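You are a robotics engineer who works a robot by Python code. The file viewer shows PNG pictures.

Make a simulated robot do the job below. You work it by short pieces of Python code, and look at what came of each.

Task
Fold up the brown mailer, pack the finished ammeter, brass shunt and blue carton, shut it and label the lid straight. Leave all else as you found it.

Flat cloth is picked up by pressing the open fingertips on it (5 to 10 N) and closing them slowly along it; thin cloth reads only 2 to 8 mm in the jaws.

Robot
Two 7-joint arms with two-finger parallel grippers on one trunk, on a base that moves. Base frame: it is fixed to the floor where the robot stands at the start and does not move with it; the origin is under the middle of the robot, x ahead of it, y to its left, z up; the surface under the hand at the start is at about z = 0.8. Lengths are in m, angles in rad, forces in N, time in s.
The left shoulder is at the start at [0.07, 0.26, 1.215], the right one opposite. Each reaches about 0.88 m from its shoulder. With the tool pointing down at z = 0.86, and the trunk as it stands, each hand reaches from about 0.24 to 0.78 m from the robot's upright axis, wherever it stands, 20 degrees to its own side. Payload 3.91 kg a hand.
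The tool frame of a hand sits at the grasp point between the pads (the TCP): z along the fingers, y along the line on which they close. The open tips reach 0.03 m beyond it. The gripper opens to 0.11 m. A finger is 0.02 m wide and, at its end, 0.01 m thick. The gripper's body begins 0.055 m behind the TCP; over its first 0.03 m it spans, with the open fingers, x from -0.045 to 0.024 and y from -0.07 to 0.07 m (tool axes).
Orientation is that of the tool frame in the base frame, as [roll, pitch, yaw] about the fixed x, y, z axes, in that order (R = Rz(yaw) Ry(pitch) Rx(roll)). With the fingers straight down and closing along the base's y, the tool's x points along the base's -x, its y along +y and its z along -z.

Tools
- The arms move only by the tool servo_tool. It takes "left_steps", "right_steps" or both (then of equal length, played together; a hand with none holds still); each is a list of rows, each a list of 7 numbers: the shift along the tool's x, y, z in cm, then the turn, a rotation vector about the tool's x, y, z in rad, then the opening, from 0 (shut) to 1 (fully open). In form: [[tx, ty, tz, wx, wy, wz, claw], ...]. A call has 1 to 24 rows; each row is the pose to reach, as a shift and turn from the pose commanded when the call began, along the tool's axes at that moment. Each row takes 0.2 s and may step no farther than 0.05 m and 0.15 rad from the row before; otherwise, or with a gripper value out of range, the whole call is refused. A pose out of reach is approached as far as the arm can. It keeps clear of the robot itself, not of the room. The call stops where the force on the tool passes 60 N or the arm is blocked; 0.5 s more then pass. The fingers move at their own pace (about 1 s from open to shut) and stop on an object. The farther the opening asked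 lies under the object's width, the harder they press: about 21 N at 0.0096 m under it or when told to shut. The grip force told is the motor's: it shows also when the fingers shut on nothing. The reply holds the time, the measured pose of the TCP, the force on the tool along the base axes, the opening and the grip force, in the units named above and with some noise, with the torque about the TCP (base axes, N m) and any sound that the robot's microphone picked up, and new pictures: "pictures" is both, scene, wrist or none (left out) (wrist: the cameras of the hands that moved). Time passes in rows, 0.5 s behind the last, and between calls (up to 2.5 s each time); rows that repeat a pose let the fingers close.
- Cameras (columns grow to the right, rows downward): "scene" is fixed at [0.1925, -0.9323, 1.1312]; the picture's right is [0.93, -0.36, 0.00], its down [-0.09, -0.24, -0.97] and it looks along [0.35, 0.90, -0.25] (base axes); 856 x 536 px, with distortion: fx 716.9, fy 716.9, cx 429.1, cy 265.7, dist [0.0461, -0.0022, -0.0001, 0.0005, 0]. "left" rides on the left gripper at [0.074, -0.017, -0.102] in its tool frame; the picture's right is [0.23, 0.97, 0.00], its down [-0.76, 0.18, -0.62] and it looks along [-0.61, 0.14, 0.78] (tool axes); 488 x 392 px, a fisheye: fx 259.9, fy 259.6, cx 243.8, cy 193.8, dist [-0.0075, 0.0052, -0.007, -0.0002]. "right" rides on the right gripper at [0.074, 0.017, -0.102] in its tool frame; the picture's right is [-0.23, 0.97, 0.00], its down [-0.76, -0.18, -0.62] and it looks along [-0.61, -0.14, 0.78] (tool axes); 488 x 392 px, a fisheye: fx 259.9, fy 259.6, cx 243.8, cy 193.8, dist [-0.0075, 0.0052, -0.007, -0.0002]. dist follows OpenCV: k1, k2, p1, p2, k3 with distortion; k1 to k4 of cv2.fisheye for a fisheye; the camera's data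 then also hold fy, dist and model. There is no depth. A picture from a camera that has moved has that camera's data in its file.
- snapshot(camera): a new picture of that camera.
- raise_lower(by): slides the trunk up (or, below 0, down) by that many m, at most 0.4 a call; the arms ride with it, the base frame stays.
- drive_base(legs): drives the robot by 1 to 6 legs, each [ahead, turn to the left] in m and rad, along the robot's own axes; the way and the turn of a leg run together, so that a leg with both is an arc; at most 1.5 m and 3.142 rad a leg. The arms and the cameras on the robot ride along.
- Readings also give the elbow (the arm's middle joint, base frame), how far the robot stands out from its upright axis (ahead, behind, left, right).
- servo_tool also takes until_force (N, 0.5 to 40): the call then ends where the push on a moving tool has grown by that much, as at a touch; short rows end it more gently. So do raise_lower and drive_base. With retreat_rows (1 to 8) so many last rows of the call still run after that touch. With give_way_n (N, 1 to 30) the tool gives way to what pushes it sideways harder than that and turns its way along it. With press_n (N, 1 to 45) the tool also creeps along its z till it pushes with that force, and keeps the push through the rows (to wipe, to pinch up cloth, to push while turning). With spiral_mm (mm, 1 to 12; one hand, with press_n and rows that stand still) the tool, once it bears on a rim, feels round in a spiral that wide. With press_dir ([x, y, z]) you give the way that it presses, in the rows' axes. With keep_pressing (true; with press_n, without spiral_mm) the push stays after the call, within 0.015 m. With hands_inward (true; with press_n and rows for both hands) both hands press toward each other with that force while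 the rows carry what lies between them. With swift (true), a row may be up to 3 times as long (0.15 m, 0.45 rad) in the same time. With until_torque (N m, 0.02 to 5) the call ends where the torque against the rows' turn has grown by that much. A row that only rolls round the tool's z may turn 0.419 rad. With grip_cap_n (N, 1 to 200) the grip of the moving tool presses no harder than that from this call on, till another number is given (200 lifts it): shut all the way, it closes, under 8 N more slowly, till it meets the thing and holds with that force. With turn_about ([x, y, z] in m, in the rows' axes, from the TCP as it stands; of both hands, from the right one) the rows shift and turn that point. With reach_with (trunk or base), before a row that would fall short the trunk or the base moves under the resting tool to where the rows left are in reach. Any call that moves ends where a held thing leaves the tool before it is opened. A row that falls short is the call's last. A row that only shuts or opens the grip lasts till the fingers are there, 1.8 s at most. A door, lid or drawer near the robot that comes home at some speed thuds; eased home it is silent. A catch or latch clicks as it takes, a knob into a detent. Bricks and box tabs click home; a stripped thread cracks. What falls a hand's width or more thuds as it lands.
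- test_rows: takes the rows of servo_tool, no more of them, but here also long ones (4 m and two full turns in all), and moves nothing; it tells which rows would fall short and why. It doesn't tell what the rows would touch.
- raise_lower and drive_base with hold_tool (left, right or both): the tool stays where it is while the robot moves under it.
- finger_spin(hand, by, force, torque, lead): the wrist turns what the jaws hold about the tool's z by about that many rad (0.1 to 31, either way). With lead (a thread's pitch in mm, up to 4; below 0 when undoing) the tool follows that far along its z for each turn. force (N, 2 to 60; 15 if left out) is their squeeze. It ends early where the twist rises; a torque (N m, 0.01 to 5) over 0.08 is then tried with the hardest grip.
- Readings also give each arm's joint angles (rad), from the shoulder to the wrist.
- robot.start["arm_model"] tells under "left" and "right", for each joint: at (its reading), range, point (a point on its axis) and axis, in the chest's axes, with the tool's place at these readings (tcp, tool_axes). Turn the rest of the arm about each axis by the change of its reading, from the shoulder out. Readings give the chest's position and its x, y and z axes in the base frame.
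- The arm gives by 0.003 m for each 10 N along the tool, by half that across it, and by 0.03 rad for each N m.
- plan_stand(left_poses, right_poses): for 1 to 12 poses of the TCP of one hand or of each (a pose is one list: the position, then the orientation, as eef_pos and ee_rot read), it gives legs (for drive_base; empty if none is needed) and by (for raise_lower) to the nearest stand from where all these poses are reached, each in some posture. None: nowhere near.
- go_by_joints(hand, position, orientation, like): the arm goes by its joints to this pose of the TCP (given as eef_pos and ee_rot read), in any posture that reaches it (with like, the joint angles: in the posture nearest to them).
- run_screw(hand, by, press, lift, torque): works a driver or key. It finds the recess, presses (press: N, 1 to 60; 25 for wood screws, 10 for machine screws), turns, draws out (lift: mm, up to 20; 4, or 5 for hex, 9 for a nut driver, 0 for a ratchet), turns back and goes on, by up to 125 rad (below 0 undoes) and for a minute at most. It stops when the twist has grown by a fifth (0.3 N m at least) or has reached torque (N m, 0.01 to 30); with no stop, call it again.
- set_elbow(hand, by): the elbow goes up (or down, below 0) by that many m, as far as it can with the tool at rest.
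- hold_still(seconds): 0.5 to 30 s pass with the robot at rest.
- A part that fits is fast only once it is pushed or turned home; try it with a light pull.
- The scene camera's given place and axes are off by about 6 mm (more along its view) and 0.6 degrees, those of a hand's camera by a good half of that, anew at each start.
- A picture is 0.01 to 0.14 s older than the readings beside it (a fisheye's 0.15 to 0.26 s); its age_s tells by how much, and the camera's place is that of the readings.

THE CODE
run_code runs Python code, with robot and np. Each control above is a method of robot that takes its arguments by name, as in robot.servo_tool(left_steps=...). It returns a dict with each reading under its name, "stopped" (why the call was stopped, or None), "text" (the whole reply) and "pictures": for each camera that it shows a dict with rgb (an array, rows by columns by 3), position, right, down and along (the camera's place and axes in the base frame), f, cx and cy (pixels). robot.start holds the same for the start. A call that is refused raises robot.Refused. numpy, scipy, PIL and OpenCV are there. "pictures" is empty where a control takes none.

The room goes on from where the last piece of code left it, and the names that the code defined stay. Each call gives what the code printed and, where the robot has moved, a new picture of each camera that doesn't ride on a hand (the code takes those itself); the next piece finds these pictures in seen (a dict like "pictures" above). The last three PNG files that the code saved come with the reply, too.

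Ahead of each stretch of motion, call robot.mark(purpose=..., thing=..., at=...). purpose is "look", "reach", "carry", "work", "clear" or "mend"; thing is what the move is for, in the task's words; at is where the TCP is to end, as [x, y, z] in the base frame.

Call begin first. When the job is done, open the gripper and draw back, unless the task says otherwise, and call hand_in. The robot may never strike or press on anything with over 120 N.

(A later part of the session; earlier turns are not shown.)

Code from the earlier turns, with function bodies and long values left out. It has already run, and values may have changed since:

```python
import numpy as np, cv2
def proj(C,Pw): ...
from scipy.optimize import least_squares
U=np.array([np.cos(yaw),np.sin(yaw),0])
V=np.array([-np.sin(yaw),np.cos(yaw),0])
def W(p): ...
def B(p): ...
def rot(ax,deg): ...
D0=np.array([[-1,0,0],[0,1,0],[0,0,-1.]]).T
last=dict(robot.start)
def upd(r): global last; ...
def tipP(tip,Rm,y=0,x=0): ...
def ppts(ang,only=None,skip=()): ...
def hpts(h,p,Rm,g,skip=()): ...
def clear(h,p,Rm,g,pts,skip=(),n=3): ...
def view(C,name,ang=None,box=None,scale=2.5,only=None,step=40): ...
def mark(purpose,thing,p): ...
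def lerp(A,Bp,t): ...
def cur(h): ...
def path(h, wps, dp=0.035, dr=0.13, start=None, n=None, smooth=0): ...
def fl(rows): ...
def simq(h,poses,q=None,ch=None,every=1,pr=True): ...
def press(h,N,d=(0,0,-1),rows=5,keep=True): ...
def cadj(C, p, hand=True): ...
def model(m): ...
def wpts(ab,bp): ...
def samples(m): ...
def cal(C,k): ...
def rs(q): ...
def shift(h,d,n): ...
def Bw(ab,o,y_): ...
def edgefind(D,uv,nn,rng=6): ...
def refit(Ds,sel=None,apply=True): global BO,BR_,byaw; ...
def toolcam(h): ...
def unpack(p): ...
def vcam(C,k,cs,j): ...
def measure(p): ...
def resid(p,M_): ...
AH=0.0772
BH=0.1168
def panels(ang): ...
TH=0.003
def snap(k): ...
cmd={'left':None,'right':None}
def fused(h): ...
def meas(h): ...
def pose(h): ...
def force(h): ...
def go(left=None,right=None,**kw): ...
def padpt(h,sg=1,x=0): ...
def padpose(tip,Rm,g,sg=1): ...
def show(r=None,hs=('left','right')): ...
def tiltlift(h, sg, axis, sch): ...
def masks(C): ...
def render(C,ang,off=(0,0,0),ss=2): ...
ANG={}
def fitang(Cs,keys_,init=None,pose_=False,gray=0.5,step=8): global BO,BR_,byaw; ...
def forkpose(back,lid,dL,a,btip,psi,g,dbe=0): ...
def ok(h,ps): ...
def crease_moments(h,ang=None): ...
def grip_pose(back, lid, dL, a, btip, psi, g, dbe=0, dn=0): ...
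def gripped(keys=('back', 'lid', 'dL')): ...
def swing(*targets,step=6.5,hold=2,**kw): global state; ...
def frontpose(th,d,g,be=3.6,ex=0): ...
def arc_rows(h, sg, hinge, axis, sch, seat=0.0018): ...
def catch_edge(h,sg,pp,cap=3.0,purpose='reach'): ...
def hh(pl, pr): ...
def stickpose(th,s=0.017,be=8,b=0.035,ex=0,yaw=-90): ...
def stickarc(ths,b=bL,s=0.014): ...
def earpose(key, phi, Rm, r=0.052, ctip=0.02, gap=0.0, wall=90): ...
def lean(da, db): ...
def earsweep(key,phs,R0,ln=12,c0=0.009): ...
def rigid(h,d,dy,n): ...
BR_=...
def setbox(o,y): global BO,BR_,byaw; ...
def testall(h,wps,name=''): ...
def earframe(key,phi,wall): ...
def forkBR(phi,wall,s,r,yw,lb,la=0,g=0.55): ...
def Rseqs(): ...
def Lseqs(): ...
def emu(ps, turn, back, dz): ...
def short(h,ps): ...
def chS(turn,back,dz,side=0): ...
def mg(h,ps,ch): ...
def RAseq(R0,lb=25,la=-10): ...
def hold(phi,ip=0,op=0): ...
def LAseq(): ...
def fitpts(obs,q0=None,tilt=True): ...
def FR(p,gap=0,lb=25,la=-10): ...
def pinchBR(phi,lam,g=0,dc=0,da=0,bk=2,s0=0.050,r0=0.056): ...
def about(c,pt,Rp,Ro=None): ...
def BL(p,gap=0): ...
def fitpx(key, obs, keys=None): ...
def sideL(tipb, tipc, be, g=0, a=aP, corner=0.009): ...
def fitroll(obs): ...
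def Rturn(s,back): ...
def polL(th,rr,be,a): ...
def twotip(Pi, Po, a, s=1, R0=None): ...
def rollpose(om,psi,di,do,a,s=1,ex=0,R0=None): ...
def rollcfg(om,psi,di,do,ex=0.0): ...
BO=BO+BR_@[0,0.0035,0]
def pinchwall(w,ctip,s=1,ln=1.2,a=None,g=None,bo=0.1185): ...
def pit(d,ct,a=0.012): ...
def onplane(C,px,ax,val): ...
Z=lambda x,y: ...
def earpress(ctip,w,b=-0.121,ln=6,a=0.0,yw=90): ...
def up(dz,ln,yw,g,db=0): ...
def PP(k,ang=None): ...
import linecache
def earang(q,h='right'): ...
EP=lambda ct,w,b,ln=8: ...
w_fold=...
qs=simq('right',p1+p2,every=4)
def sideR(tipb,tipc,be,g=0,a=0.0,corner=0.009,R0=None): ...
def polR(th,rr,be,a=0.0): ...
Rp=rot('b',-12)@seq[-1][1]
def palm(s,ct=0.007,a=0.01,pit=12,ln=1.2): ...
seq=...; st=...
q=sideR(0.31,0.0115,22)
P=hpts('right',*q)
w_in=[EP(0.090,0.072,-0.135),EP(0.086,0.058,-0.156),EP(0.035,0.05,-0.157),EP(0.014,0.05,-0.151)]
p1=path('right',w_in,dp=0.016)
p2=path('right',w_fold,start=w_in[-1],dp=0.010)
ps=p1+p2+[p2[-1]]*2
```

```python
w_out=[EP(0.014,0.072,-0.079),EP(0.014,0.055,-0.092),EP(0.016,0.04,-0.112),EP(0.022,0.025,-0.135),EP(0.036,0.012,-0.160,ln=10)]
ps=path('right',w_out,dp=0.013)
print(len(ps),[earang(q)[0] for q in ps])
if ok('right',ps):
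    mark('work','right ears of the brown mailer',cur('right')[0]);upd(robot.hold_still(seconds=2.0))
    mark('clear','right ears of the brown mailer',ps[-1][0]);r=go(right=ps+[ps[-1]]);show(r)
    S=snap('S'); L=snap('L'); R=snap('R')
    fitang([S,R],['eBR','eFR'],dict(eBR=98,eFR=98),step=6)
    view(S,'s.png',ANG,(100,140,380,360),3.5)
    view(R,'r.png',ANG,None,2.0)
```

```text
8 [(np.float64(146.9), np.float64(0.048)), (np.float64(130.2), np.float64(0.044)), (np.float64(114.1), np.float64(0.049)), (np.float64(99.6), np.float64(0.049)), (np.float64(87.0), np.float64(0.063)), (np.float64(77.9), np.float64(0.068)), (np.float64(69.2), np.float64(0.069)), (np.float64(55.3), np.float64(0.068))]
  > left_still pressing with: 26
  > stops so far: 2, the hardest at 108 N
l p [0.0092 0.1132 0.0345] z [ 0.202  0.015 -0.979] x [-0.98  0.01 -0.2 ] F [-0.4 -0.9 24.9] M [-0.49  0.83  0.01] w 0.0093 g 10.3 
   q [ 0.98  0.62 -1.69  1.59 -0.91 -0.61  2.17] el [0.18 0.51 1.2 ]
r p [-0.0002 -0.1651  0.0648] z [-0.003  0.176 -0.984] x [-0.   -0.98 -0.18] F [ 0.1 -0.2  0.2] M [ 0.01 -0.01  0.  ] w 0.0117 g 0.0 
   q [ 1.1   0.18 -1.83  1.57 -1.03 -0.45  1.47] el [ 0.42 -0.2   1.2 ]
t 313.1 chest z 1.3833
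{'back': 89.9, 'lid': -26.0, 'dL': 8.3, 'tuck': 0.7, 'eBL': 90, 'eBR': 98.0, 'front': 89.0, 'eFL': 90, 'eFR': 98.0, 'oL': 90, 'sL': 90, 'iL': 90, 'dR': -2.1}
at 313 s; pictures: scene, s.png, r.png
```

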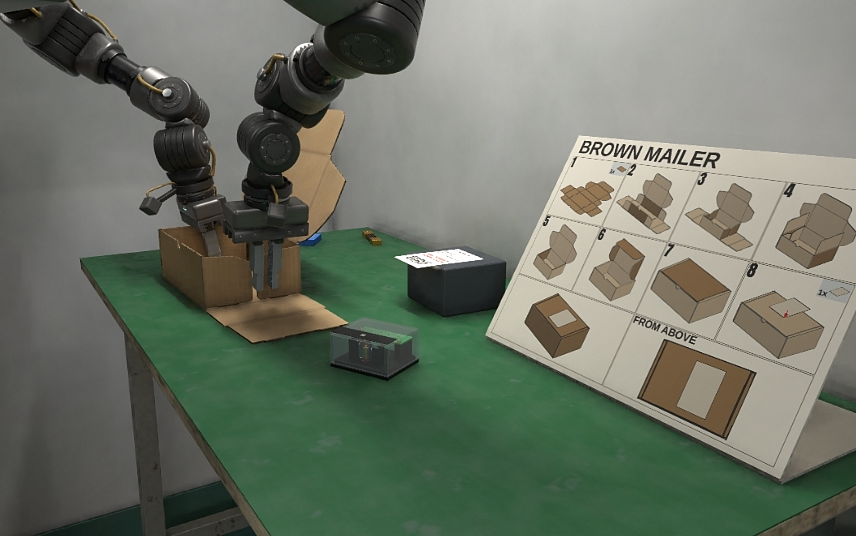

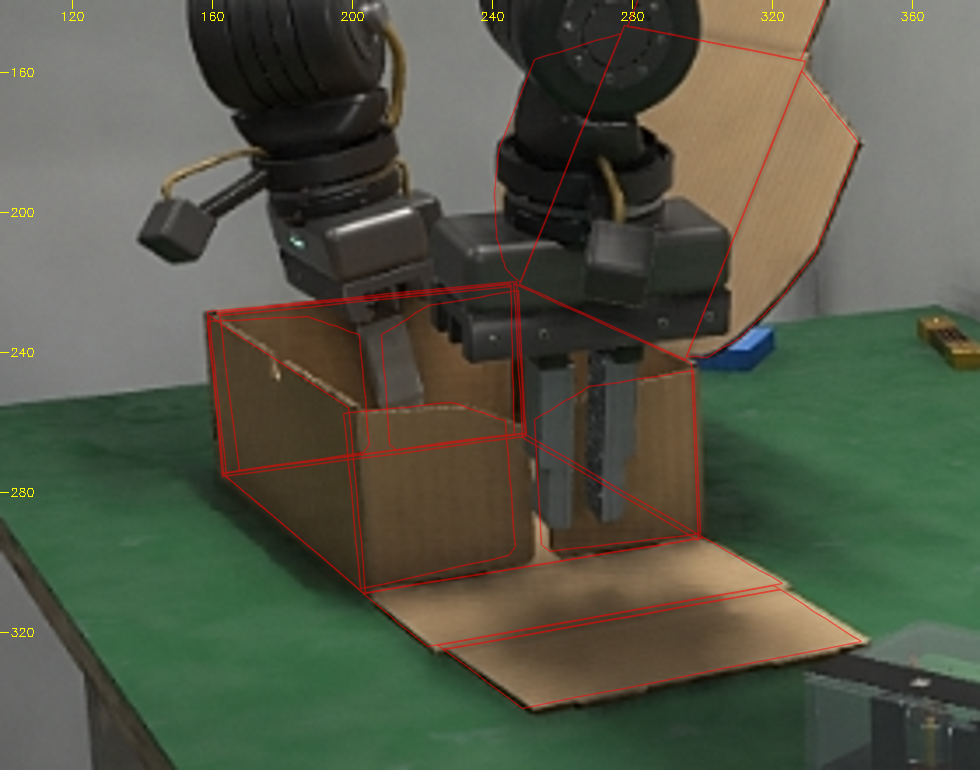

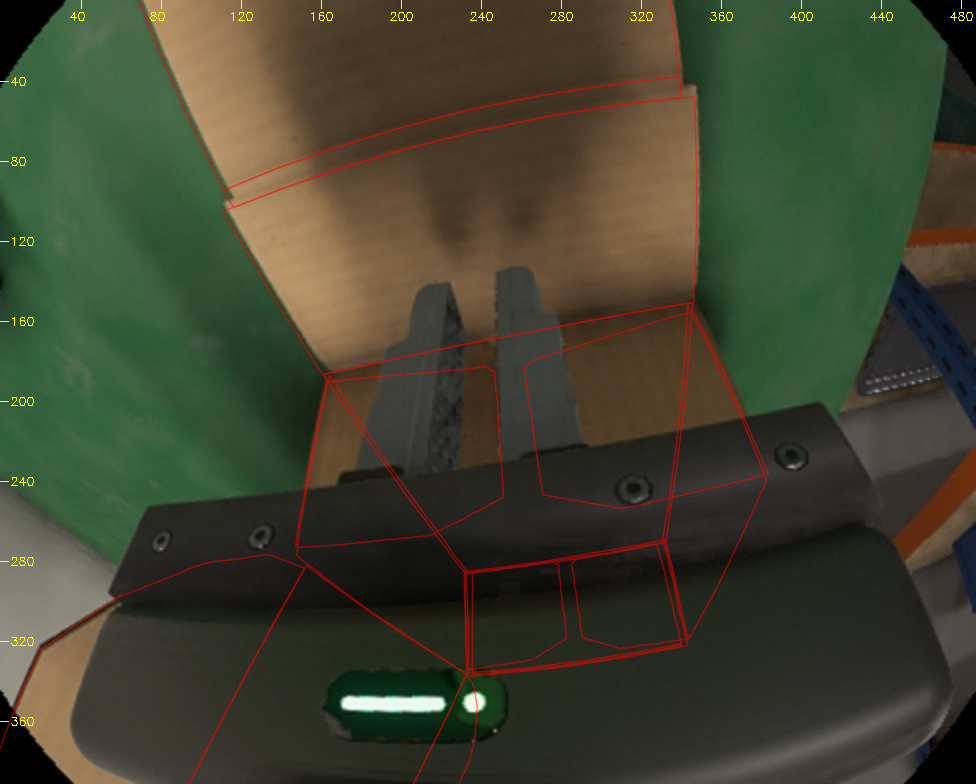

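```python
ANG.update(eBR=88,eFR=88)
fitang([S,L,R],['front','lid'],pose_=True,step=3)
def bright(C,box,scale,name,g=0.65,mx=200):
    D=dict(C);D['rgb']=np.clip((C['rgb']/mx)**g*255,0,255).astype(np.uint8);return D
view(bright(S,0,0,0),'s.png',ANG,(190,235,310,320),9,step=10)
view(bright(R,0,0,0),'r.png',ANG,(130,120,400,260),4,step=20)
view(bright(R,0,0,0),'r2.png',None,(130,120,400,260),4,step=20)
```

```text
pose shift mm/deg [ 0.2 -0.9] -0.4
{'back': 89.9, 'lid': -26.1, 'dL': 8.3, 'tuck': 0.7, 'eBL': 90, 'eBR': 88, 'front': 88.9, 'eFL': 90, 'eFR': 88, 'oL': 90, 'sL': 90, 'iL': 90, 'dR': -2.1}
at 313 s; pictures: s.png, r.png, r2.png
```

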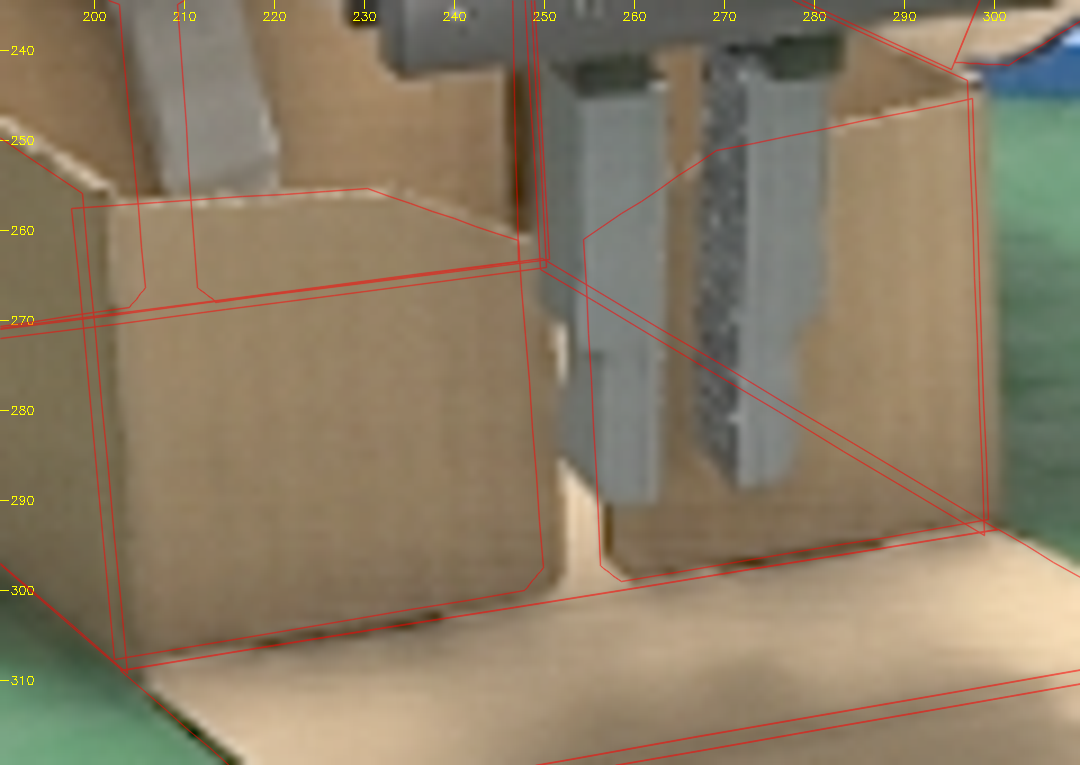

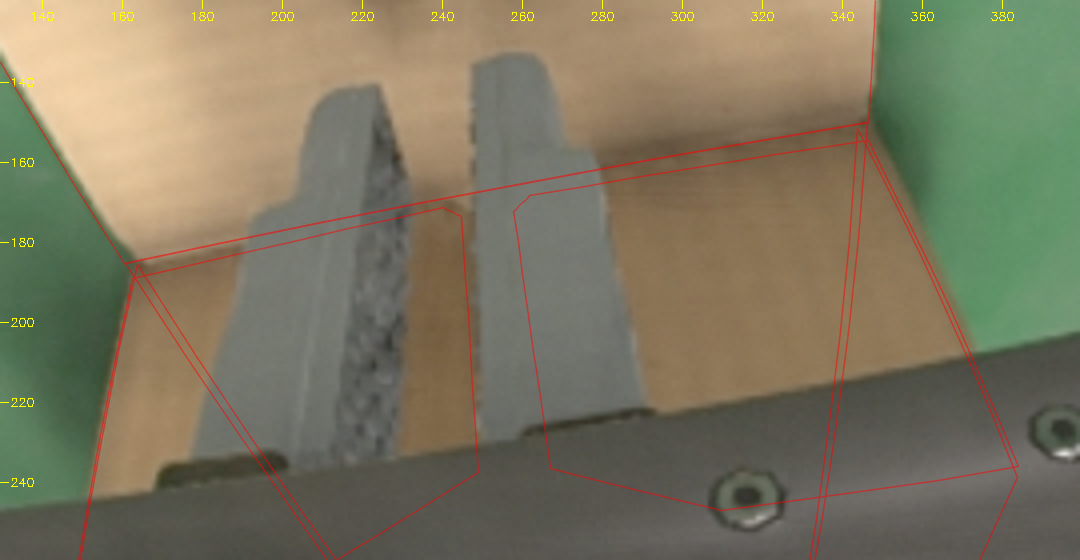

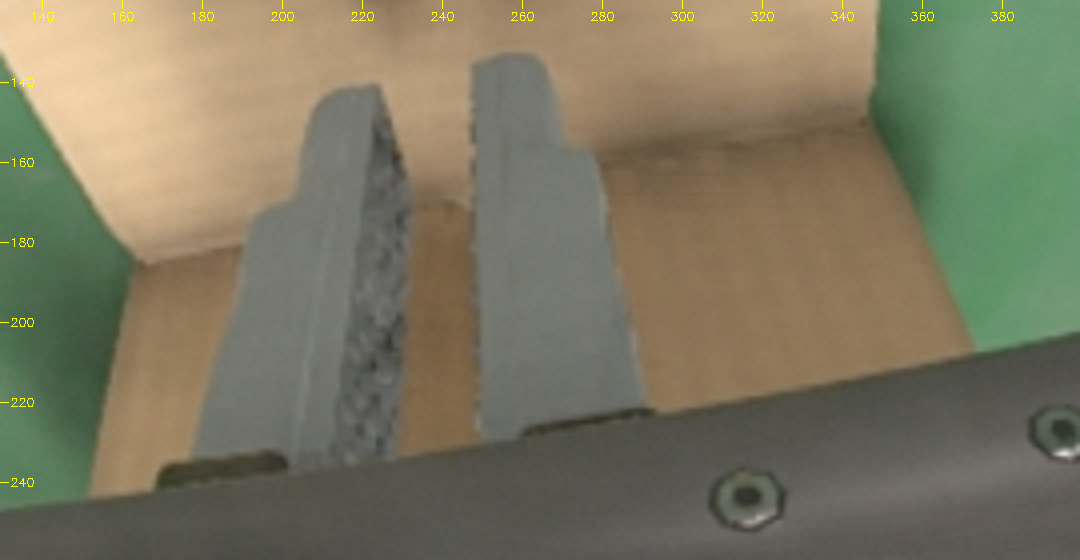

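```python
w_f2=[EP(0.020,0.04,-0.132),EP(0.014,0.05,-0.108),EP(0.014,0.062,-0.090),EP(0.014,0.082,-0.076),EP(0.014,0.1045,-0.070)]
ps=path('right',w_f2,dp=0.013)
print(len(ps),[earang(q)[0] for q in ps],clear('right',*ps[-1],ppts(ANG,skip=['eFR','eBR']),n=3))
if ok('right',ps):
    mark('work','right ears of the brown mailer',ps[-1][0]);r=go(right=ps+[ps[-1]]);show(r)
    r=upd(robot.hold_still(seconds=5.0))
    S=snap('S'); L=snap('L'); R=snap('R')
    m=meas('right');print(earang((m[0],m[1],last['right_width']/0.11)))
    ANG.update(eBR=172,eFR=172)
    view(R,'r.png',ANG,None,2.0);view(L,'l.png',ANG,None,2.0)
```

```text
8 [(np.float64(70.4), np.float64(0.068)), (np.float64(78.7), np.float64(0.062)), (np.float64(89.3), np.float64(0.056)), (np.float64(104.9), np.float64(0.045)), (np.float64(121.7), np.float64(0.039)), (np.float64(139.1), np.float64(0.043)), (np.float64(156.9), np.float64(0.049)), (np.float64(171.7), np.float64(0.052))] [(0.0075, 'fin-', 'back'), (0.0076, 'fin-', 'lid'), (0.0083, 'fin+', 'front')]
  > left_still pressing with: 26
  > stops so far: 2, the hardest at 108 N
l p [0.0081 0.1142 0.0345] z [ 0.202  0.016 -0.979] x [-0.98  0.01 -0.2 ] F [-2.2  0.3 25.3] M [-0.58  0.73  0.07] w 0.0093 g 9.8 
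   q [ 0.98  0.62 -1.69  1.59 -0.91 -0.61  2.17] el [0.18 0.51 1.2 ]
r p [-0.0006 -0.0736  0.0435] z [-0.007  0.134 -0.991] x [-0.   -0.99 -0.13] F [-0.4 -0.5 -0.5] M [-0.01  0.01 -0.02] w 0.104 g 0.2 
   q [ 1.06 -0.1  -1.82  1.18 -1.05 -0.37  1.41] el [ 0.38 -0.1   1.19]
t 315.0 chest z 1.3833
[(np.float64(171.5), np.float64(0.052)), (np.float64(171.3), np.float64(0.052))]
at 320 s; pictures: scene, r.png, l.png
```

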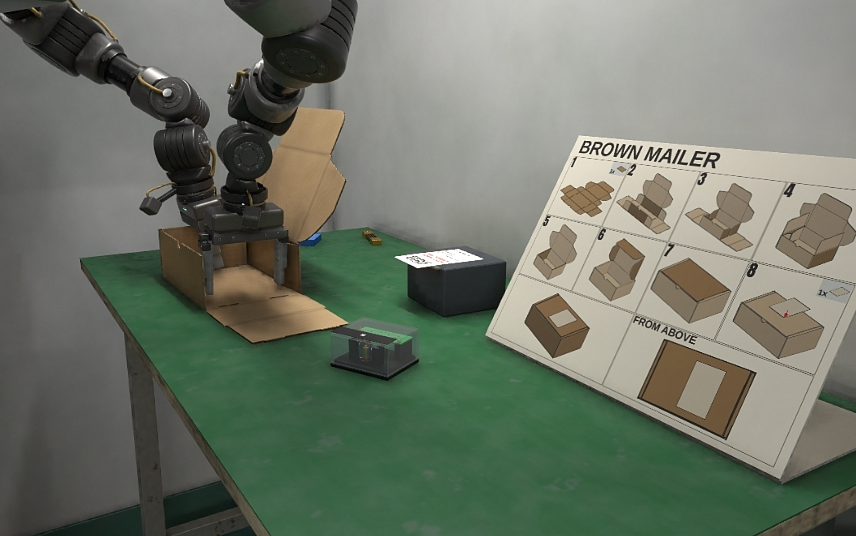

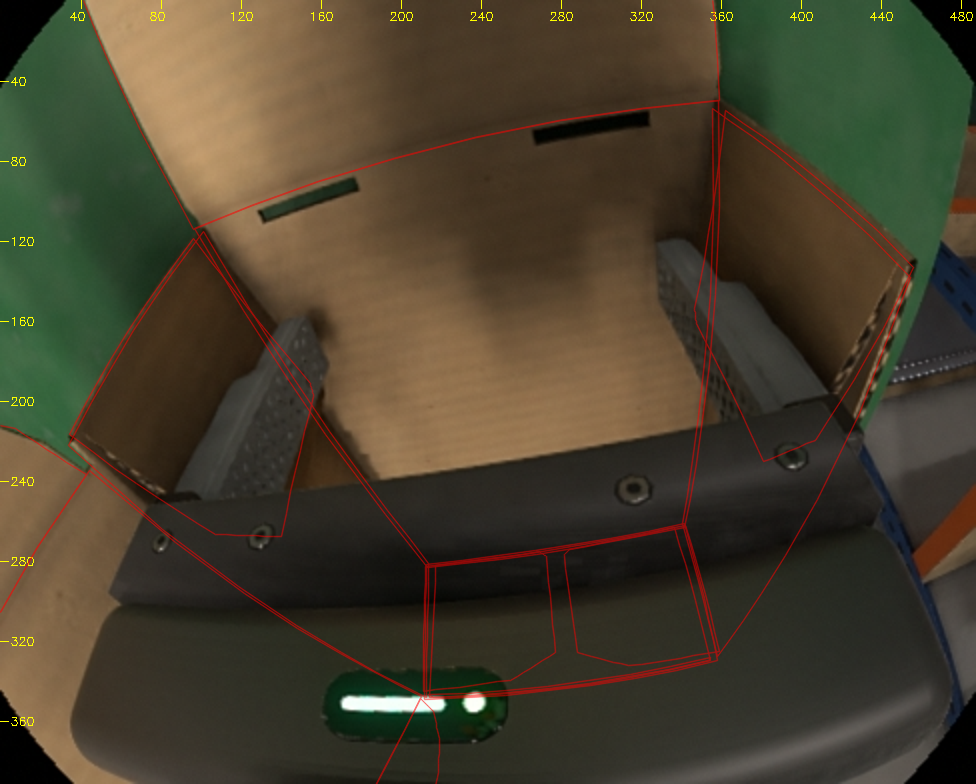

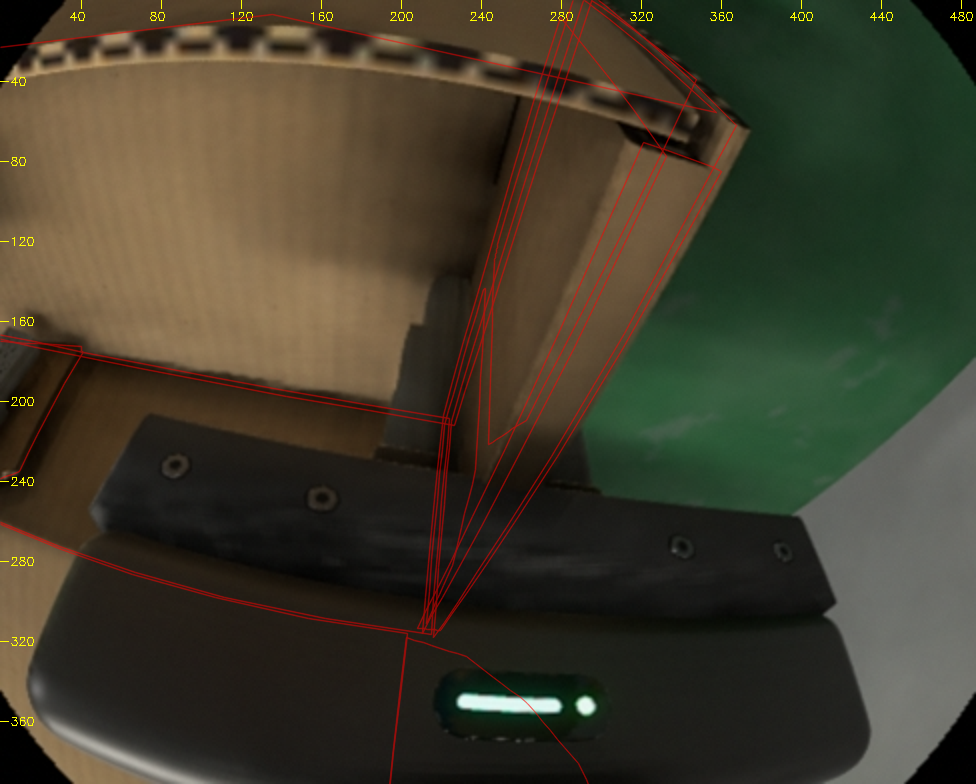

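```python
aP=0.010
cmd['left']=None;cL=cur('left');pvL=np.array([0,0.1185,0.0])
rdy=sideR(0.304,0.034,27,a=aP)
def RP(b,ct,ln,yw,w,a=0.0):
    Rm=rot('a',ln)@rot('c',yw)@D0;return (tipP([a,b,ct],Rm),Rm,w/0.11)
w_out=[EP(0.014,0.082,-0.077),EP(0.014,0.062,-0.090),EP(0.016,0.044,-0.112),RP(-0.140,0.024,10,84,0.024)]
p1=path('right',w_out,dp=0.016)
p2=path('right',[RP(-0.19,0.036,14,62,0.0,0.003),RP(-0.30,0.040,24,15,0,0.008),rdy],start=w_out[-1],dp=0.03,dr=0.13,smooth=1)
pr=p1+p2;print(len(p1),len(p2))
def tiltL(t): 
    q=about(cL,pvL,rot('a',-t));return (q[0]+[0,0,0.0015*min(1,t/3)],q[1],0)
n=len(pr)
pl=[tiltL(0)]*(n-3)+[tiltL(t) for t in(1,2.8,5,7,8,8)]
print(len(pl),[np.round((q[0]+0.03*q[1][:,2])[1:],3).tolist() for q in pr[-5:]])
A={**ANG,'eBR':92,'eFR':92}
print([clear('right',*q,ppts(A),n=1)[0] for q in p2])
P=hpts('right',*rdy);print('lowest beyond b -0.39',P[P[:,1]<-0.39][:,2].min(), 'L lowest',hpts('left',*pl[-1])[:,2].min())
print(short('right',pr),short('left',pl[-6:]));simq('left',pl[-6:],every=9)
print((rot('a',-8)@(np.array([0,-0.29,0])-pvL)+pvL))
```

```text
6 12
21 [[-0.27, 0.039], [-0.284, 0.038], [-0.298, 0.038], [-0.306, 0.035], [-0.312, 0.03]]
[(0.0178, 'body', 'dR'), (0.0256, 'tip-', 'oR'), (0.0276, 'tip-', 'oR'), (0.0289, 'tip-', 'iR'), (0.0299, 'tip-', 'iR'), (0.0303, 'tip-', 'iR'), (0.0307, 'tip-', 'iR'), (0.0311, 'tip-', 'iR'), (0.0314, 'tip-', 'iR'), (0.0354, 'tip-', 'iR'), (0.0363, 'tip+', 'iR'), (0.0347, 'tip+', 'iR')]
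lowest beyond b -0.39 0.07387030507658707 L lowest 0.0037551898979563403
ok ok
   5 e0.000 [ 0.96  0.69 -1.66  1.58 -0.8  -0.46  2.06] el [0.16 0.53 1.2 ]
[ 0.         -0.28602451  0.05685221]
at 320 s; pictures: scene
```

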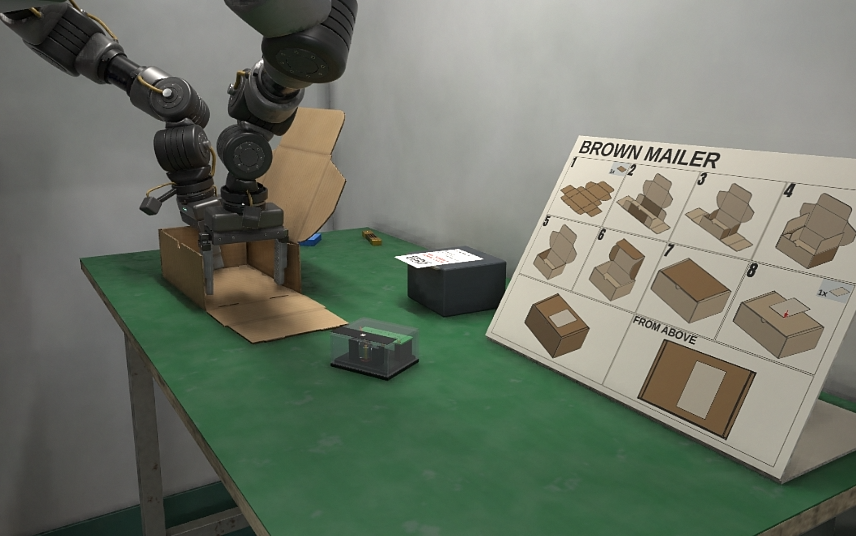

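```python
mark('reach','right side flap of the brown mailer',rdy[0]);r=go(left=pl+[pl[-1]],right=pr,grip_cap_n=200);show(r)
S=snap('S'); L=snap('L'); R=snap('R')
ANG.update(eBR=95,eFR=95)
def viewT(C,name,t,box,scale,step=20):
    global BO,BR_
    b0,r0=BO.copy(),BR_.copy();Rt=rot('a',-t);BO=W(pvL-Rt@pvL);BR_=BR_@Rt
    try: view(C,name,ANG,box,scale,step=step)
    finally: BO,BR_=b0,r0
viewT(bright(S,0,0,0),'s.png',7,(140,180,400,360),4.2)
viewT(R,'r.png',7,None,2.0)
```

```text
> stops so far: 2, the hardest at 108 N
l p [0.0085 0.1181 0.0349] z [ 0.205 -0.099 -0.974] x [-0.98 -0.02 -0.2 ] F [-2.6 -3.8 19.7] M [0.02 0.8  0.11] w 0.0093 g 20.8 
   q [ 0.96  0.68 -1.67  1.58 -0.81 -0.49  2.08] el [0.16 0.53 1.2 ]
r p [ 0.0112 -0.3258  0.0559] z [-0.001  0.453 -0.891] x [-1.  0.  0.] F [ 0.3 -0.6  0.7] M [ 0.02 -0.05  0.03] w 0.0 g 15.0 
   q [ 0.76  0.78 -1.48  1.8  -0.73 -0.36  2.4 ] el [ 0.34 -0.43  1.18]
t 324.6 chest z 1.3833
at 325 s; pictures: scene, s.png, r.png
```

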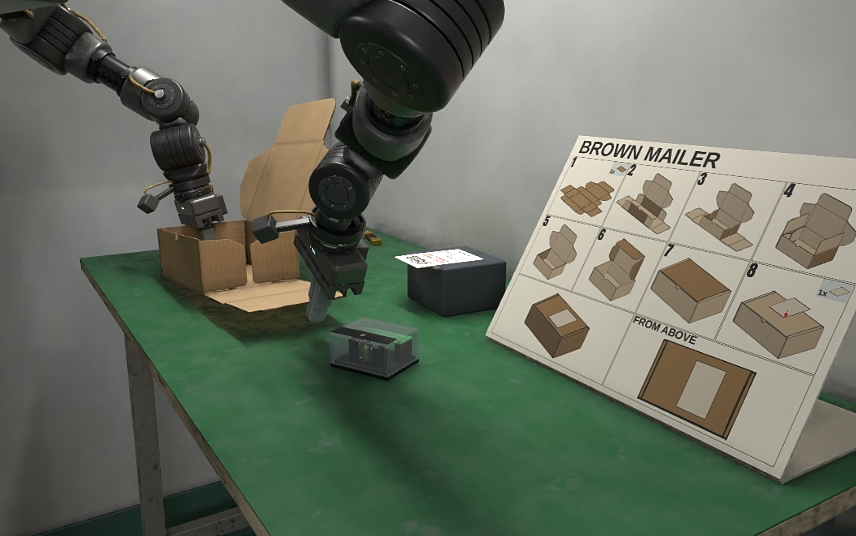

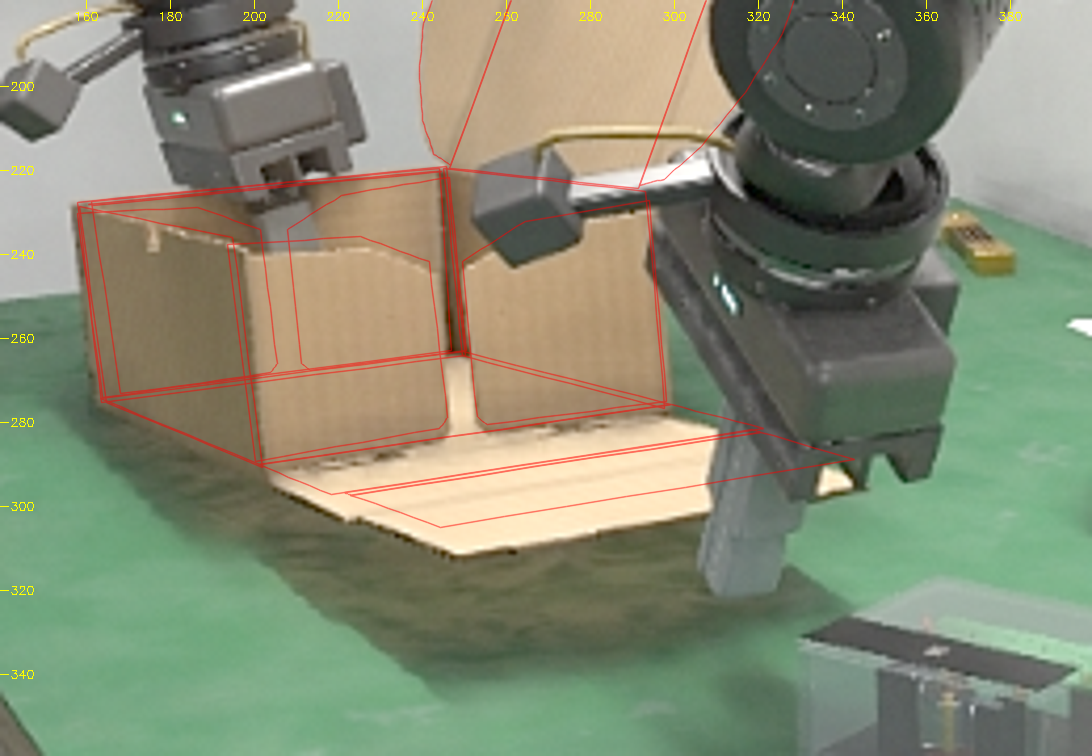

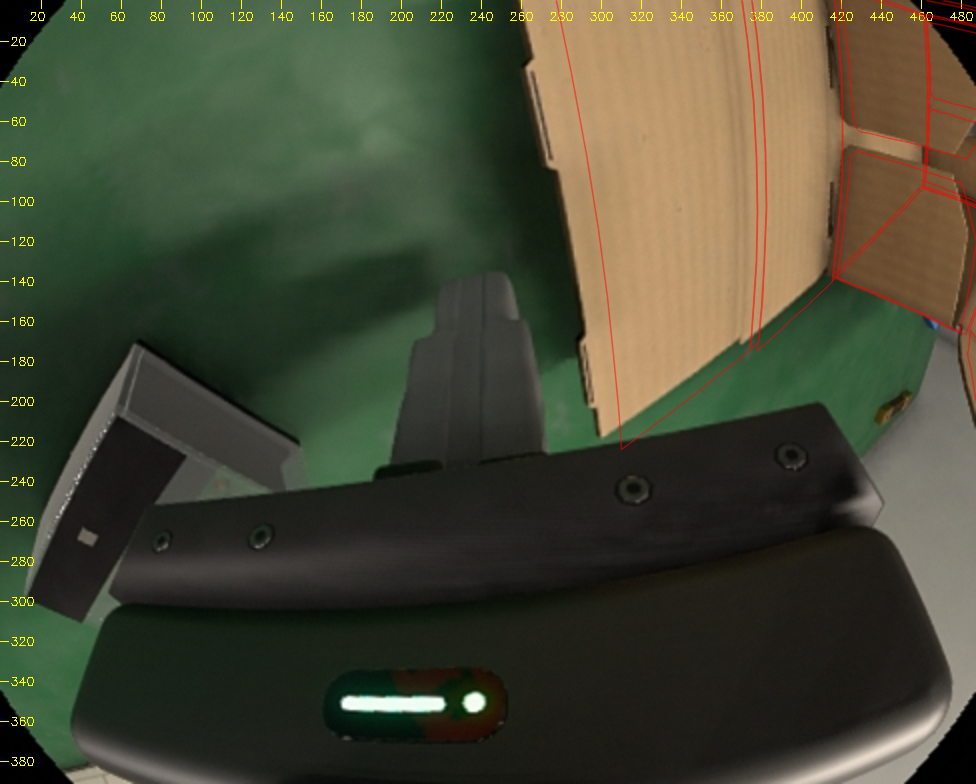

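```python
def fittilt(obs):
    # obs: (picture, point in the flat box frame, pixel); unknown: shift a, b, tilt, droop of the right flap
    def f(x):
        o=[]
        for C,p,px in obs:
            p=np.array(p,float)
            if p[1]<-BH-1e-4: h=np.array([0,-BH,TH/2]);p=h+rot('a',x[3])@(p-h)
            q=pvL+rot('a',-x[2])@(p-pvL)+[x[0],x[1],0]
            o.append(proj(C,W(q)[None])[0]-px)
        return np.concatenate(o)
    so=least_squares(f,[0,0,6,1]);print(so.x.round(4),so.fun.round(1));return so.x
x=fittilt([(S,(-.0702,-.2881,.003),(248.3,311)),(R,(.0702,-.2881,.003),(299.5,217)),(R,(.0774,-.2005,.003),(369.5,171.5)),(S,(-.0774,-.2005,.003),(222,303)),(R,(-.024,-.2881,.003),(277,82.5)),(R,(.024,-.2881,.003),(292,167)),(S,(-.0785,-.1158,.003),(202,291)),(R,(.0785,-.1158,.003),(412,136))])
h=np.array([0,-BH,TH/2]);edge=pvL+rot('a',-x[2])@(h+rot('a',x[3])@(np.array([0.01,-.2881,0])-h)-pvL)+[x[0],x[1],0];print(edge)
p,Rm=meas('right');print('tip corner',p+Rm@[0,0.009,0.03],Rm[:,1])
```

```text
[-8.0000e-04 -2.4000e-03  5.9423e+00  4.8350e-01] [-3.3  1.3 -1.1  1.6  1.1  0.4 -3.4 -0.6  1.3  3.4 -0.7 -3.1 -1.6  2.4
 -0.5  3.1]
[ 0.00917899 -0.2884293   0.04065406]
tip corner [ 0.0111999  -0.3041422   0.03327946] [5.69109261e-04 8.91347150e-01 4.53321007e-01]
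at 325 s; pictures: none, as the robot has not moved
```

```python
def flapR(th,t,be,s=0.020,gap=0.0):
    h=np.array([0,-BH,TH/2]);T=lambda p:pvL+rot('a',-t)@(h+rot('a',-th)@(np.array(p)-h)-pvL)+[0,-0.001,0]
    if th+t<90-be:
        E=T([0,-.2881,0]);cn=E-s*np.array([0,-np.sin(np.radians(be)),np.cos(np.radians(be))])
    else: cn=T([0,-.2881+s,0])
    return sideR(-cn[1]+gap,cn[2],be,a=aP)
sch=[(0,7,27,.022,.002),(2,6.8,27,.021,0),(6,5.8,27,.021,0),(11,4.3,27,.021,0),(17,2.7,27,.021,0),(24,1.2,27,.021,0),(32,0.2,28,.021,0),(41,0,29,.021,0),(50,0,30,.022,0),(59,0,31,.023,0),(68,0,32,.025,0),(76,0,33,.027,0),(83,0,34,.029,0),(89,0,35,.031,0)]
pr=[sideR(0.294,0.027,27,a=aP)]+[flapR(*x) for x in sch]
cmd['left']=None;c=cur('left')
ts=[6.6]+[x[1] for x in sch]
def tl(t):
    q=about(c,pvL,rot('a',-(t-5.9)*8/5.9*(1 if t<5.9 else 0.85)));return (q[0]+[0,0,-0.0015*(1-min(1,t/2.2))],q[1],0)
pl=[tl(t) for t in ts]
print([np.round((q[0]+q[1]@[0,0.009,0.03])[1:],3).tolist() for q in pr])
print([round(hpts('right',*q)[hpts('right',*q)[:,1]<-0.39][:,2].min(),3) for q in pr[:2]],clear('right',*pr[-1],ppts(ANG,only=['dR','lid','tuck']),n=1),hh(pl[-1],pr[-1]))
if ok('right',pr) and ok('left',pl):
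    mark('work','right side wall of the brown mailer',pr[-1][0]);r=go(left=pl+[pl[-1]],right=pr);show(r)
    S=snap('S'); L=snap('L'); R=snap('R');ANG.update(eBR=90,eFR=90)
    fitang([S,R],['oR','sR'],{'oR':82,'sR':12},step=4)
    view(bright(S,0,0,0),'s.png',ANG,(130,100,400,350),4)
    view(R,'r.png',ANG,None,2.0);view(L,'l.png',None,None,2.0)
```

```text
[[-0.294, 0.027], [-0.278, 0.03], [-0.276, 0.035], [-0.275, 0.04], [-0.273, 0.044], [-0.27, 0.05], [-0.264, 0.059], [-0.254, 0.074], [-0.238, 0.094], [-0.218, 0.113], [-0.195, 0.128], [-0.174, 0.137], [-0.154, 0.141], [-0.137, 0.143], [-0.122, 0.142]]
[np.float64(0.067), np.float64(0.094)] [(0.0715, 'aux', 'dR')] (0.16, 'R:tip+', 'L:body')
  > stops so far: 2, the hardest at 108 N
l p [0.0083 0.1149 0.035 ] z [ 0.201  0.013 -0.98 ] x [-0.98  0.   -0.2 ] F [ 0.3  0.3 25.1] M [-0.57  0.59 -0.03] w 0.0094 g 20.9 
   q [ 0.97  0.62 -1.68  1.58 -0.91 -0.61  2.16] el [0.18 0.52 1.2 ]
r p [ 0.0097 -0.146   0.1623] z [-0.002  0.574 -0.819] x [-1. -0.  0.] F [ 0.9 -1.1  0.8] M [-0.03 -0.03 -0.05] w 0.0 g 14.8 
   q [ 0.94  0.45 -1.43  1.88 -0.91 -0.47  2.79] el [ 0.4  -0.31  1.18]
t 328.0 chest z 1.3836
{'back': 89.9, 'lid': -26.1, 'dL': 8.3, 'tuck': 0.7, 'eBL': 90, 'eBR': 90, 'front': 88.9, 'eFL': 90, 'eFR': 90, 'oL': 90, 'sL': 90, 'iL': 90, 'dR': -2.1, 'oR': 84.0, 'sR': 17.3}
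at 328 s; pictures: scene, s.png, r.png, l.png
```

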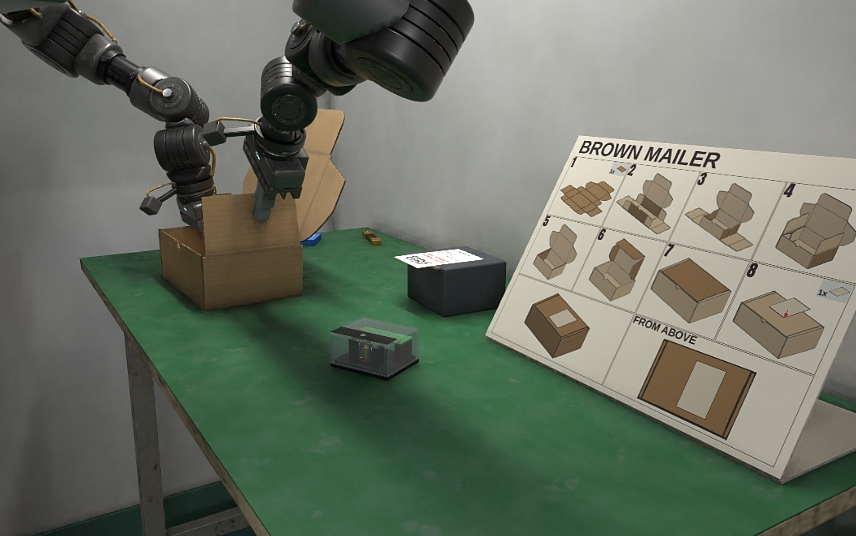

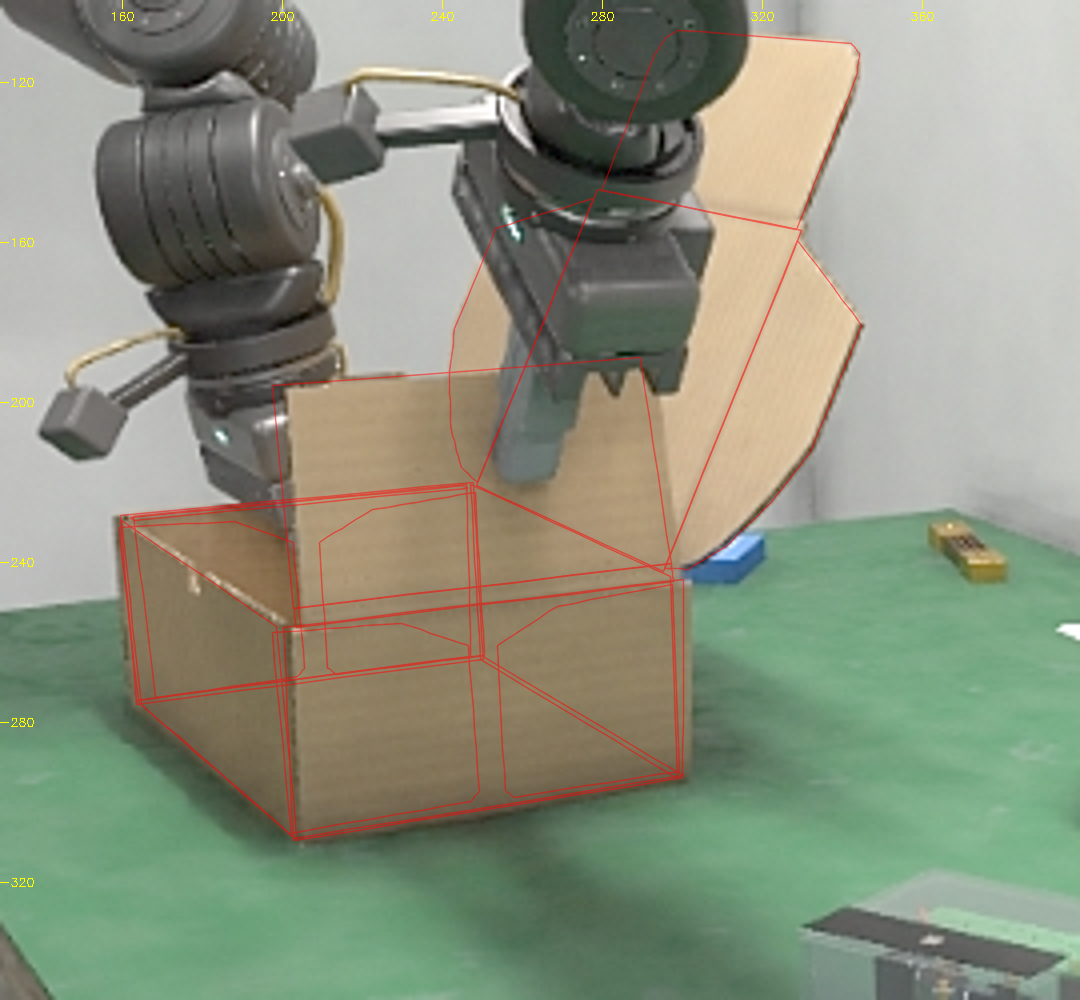

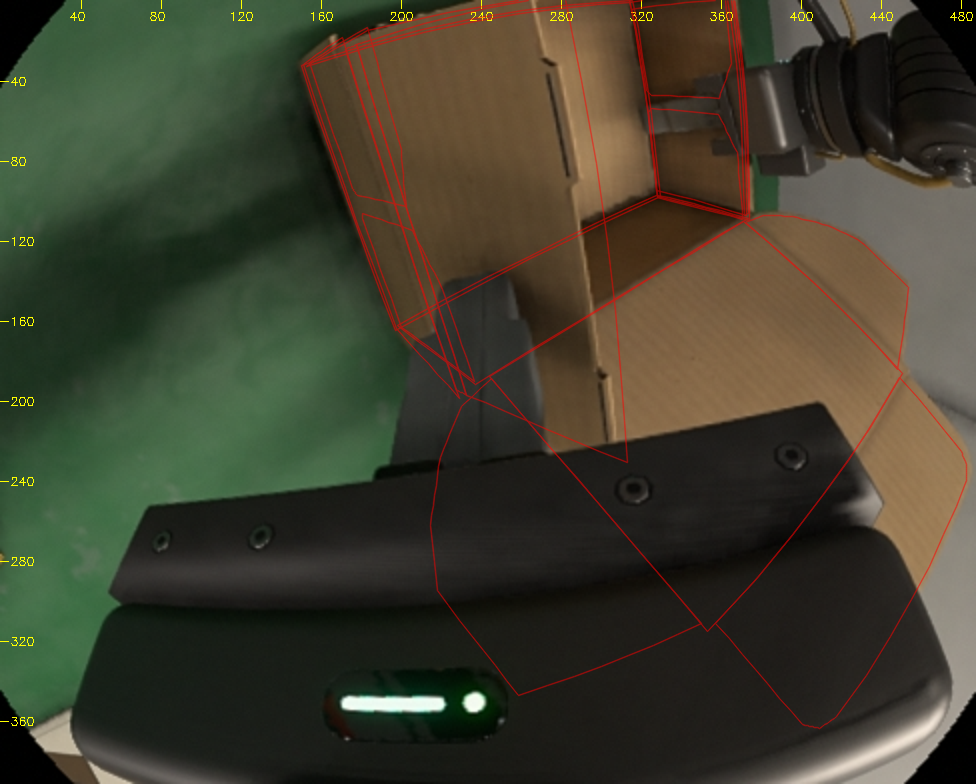

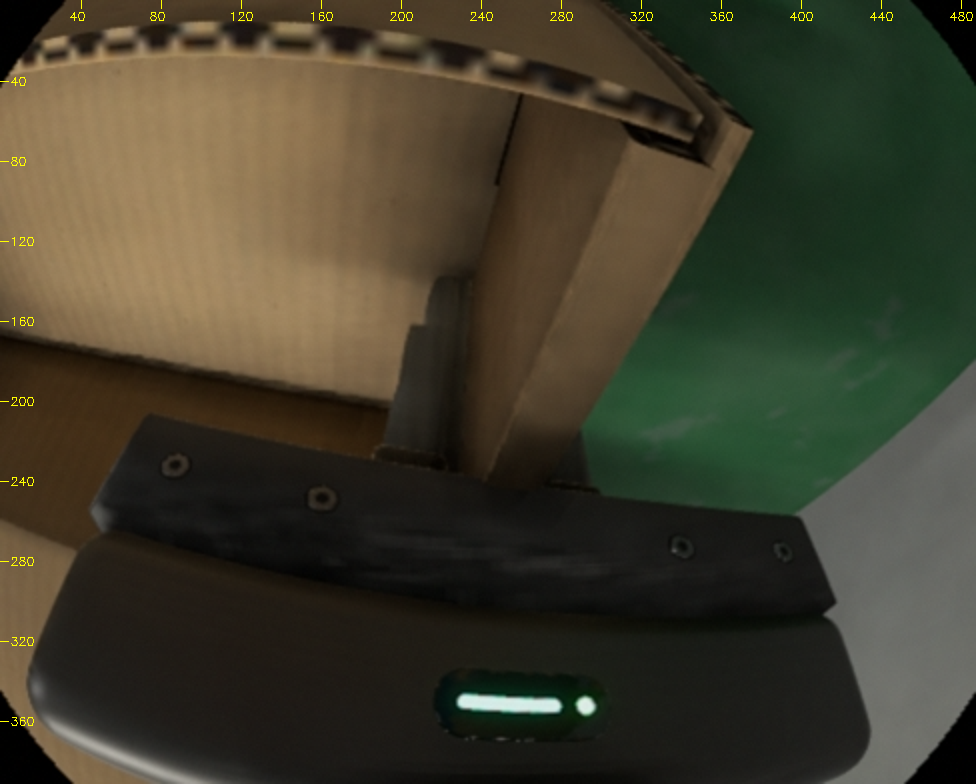

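```python
fitang([S,R],['oR','sR','front'],pose_=True,step=3)
cmd['right']=None
w1=sideR(0.118,0.139,37,g=0.22,a=aP)
w2=twotip([0.114,0.131],[0.156,0.092],aP,-1)
w3=twotip([0.103,0.124],[0.154,0.071],aP,-1)
cfg=[(80,150,.054,.070),(85,170,.055,.066),(89,190,.056,.058),(89.5,210,.056,.046)]
wps=[w1,w2,w3]+[rollpose(*x,aP,-1,ex=0.001) for x in cfg]
for q in wps: print(q[0].round(3),round(np.degrees(np.arcsin(q[1][1,2])),1),round(q[2]*.11,3),clear('right',*q,ppts(ANG,skip=['oR','iR','sR','eFR','eBR']),n=1),hh(cur('left'),q)[0])
ps=path('right',wps,dp=0.010,dr=0.09);print(len(ps))
if ok('right',ps):
    mark('work','right side wall of the brown mailer',ps[-1][0]);r=go(right=ps+[ps[-1]]);show(r)
    S=snap('S'); L=snap('L'); R=snap('R');ANG.update(oR=89,sR=80,iR=40)
    view(bright(S,0,0,0),'s.png',ANG,(150,160,340,330),5.5,step=10)
    view(R,'r.png',ANG,None,2.0);view(R,'r2.png',None,None,2.0)
```

```text
pose shift mm/deg [-1.  -0.2] 0.75
{'back': 89.9, 'lid': -26.1, 'dL': 8.3, 'tuck': 0.7, 'eBL': 90, 'eBR': 90, 'front': 88.5, 'eFL': 90, 'eFR': 90, 'oL': 90, 'sL': 90, 'iL': 90, 'dR': -2.1, 'oR': 84.2, 'sR': 17.5}
[ 0.01  -0.153  0.15 ] 37.0 0.024 [(0.0664, 'tip-', 'dR')] 0.1571
[ 0.01  -0.155  0.133] 42.9 0.057 [(0.0615, 'aux', 'dR')] 0.1467
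[ 0.01  -0.15   0.118] 46.1 0.074 [(0.0546, 'aux', 'dR')] 0.1363
[ 0.01  -0.128  0.114] 42.3 0.064 [(0.0473, 'aux', 'dR')] 0.1176
[ 0.01  -0.11   0.108] 27.3 0.064 [(0.0471, 'aux', 'dR')] 0.1
[ 0.01  -0.096  0.097] 15.7 0.067 [(0.0456, 'aux', 'dR')] 0.0878
[ 0.01  -0.096  0.083] 11.0 0.06 [(0.0406, 'aux', 'dR')] 0.0783
14
  > stops so far: 2, the hardest at 108 N
l p [0.0115 0.1144 0.0349] z [ 0.199  0.012 -0.98 ] x [-0.98  0.02 -0.2 ] F [-0.6  1.9 24.1] M [-0.91  0.06 -0.03] w 0.0094 g 21.9 
   q [ 0.97  0.62 -1.68  1.58 -0.92 -0.61  2.16] el [0.18 0.51 1.2 ]
r p [ 0.0107 -0.0963  0.0839] z [ 0.001  0.199 -0.98 ] x [-1.  0. -0.] F [-0.1 -1.   5.4] M [ 0.16 -0.01  0.02] w 0.0598 g 0.7 
   q [ 0.99  0.04 -1.54  1.37 -1.21 -0.54  2.91] el [ 0.39 -0.16  1.18]
t 331.2 chest z 1.3843
at 331 s; pictures: scene, s.png, r.png, r2.png
```

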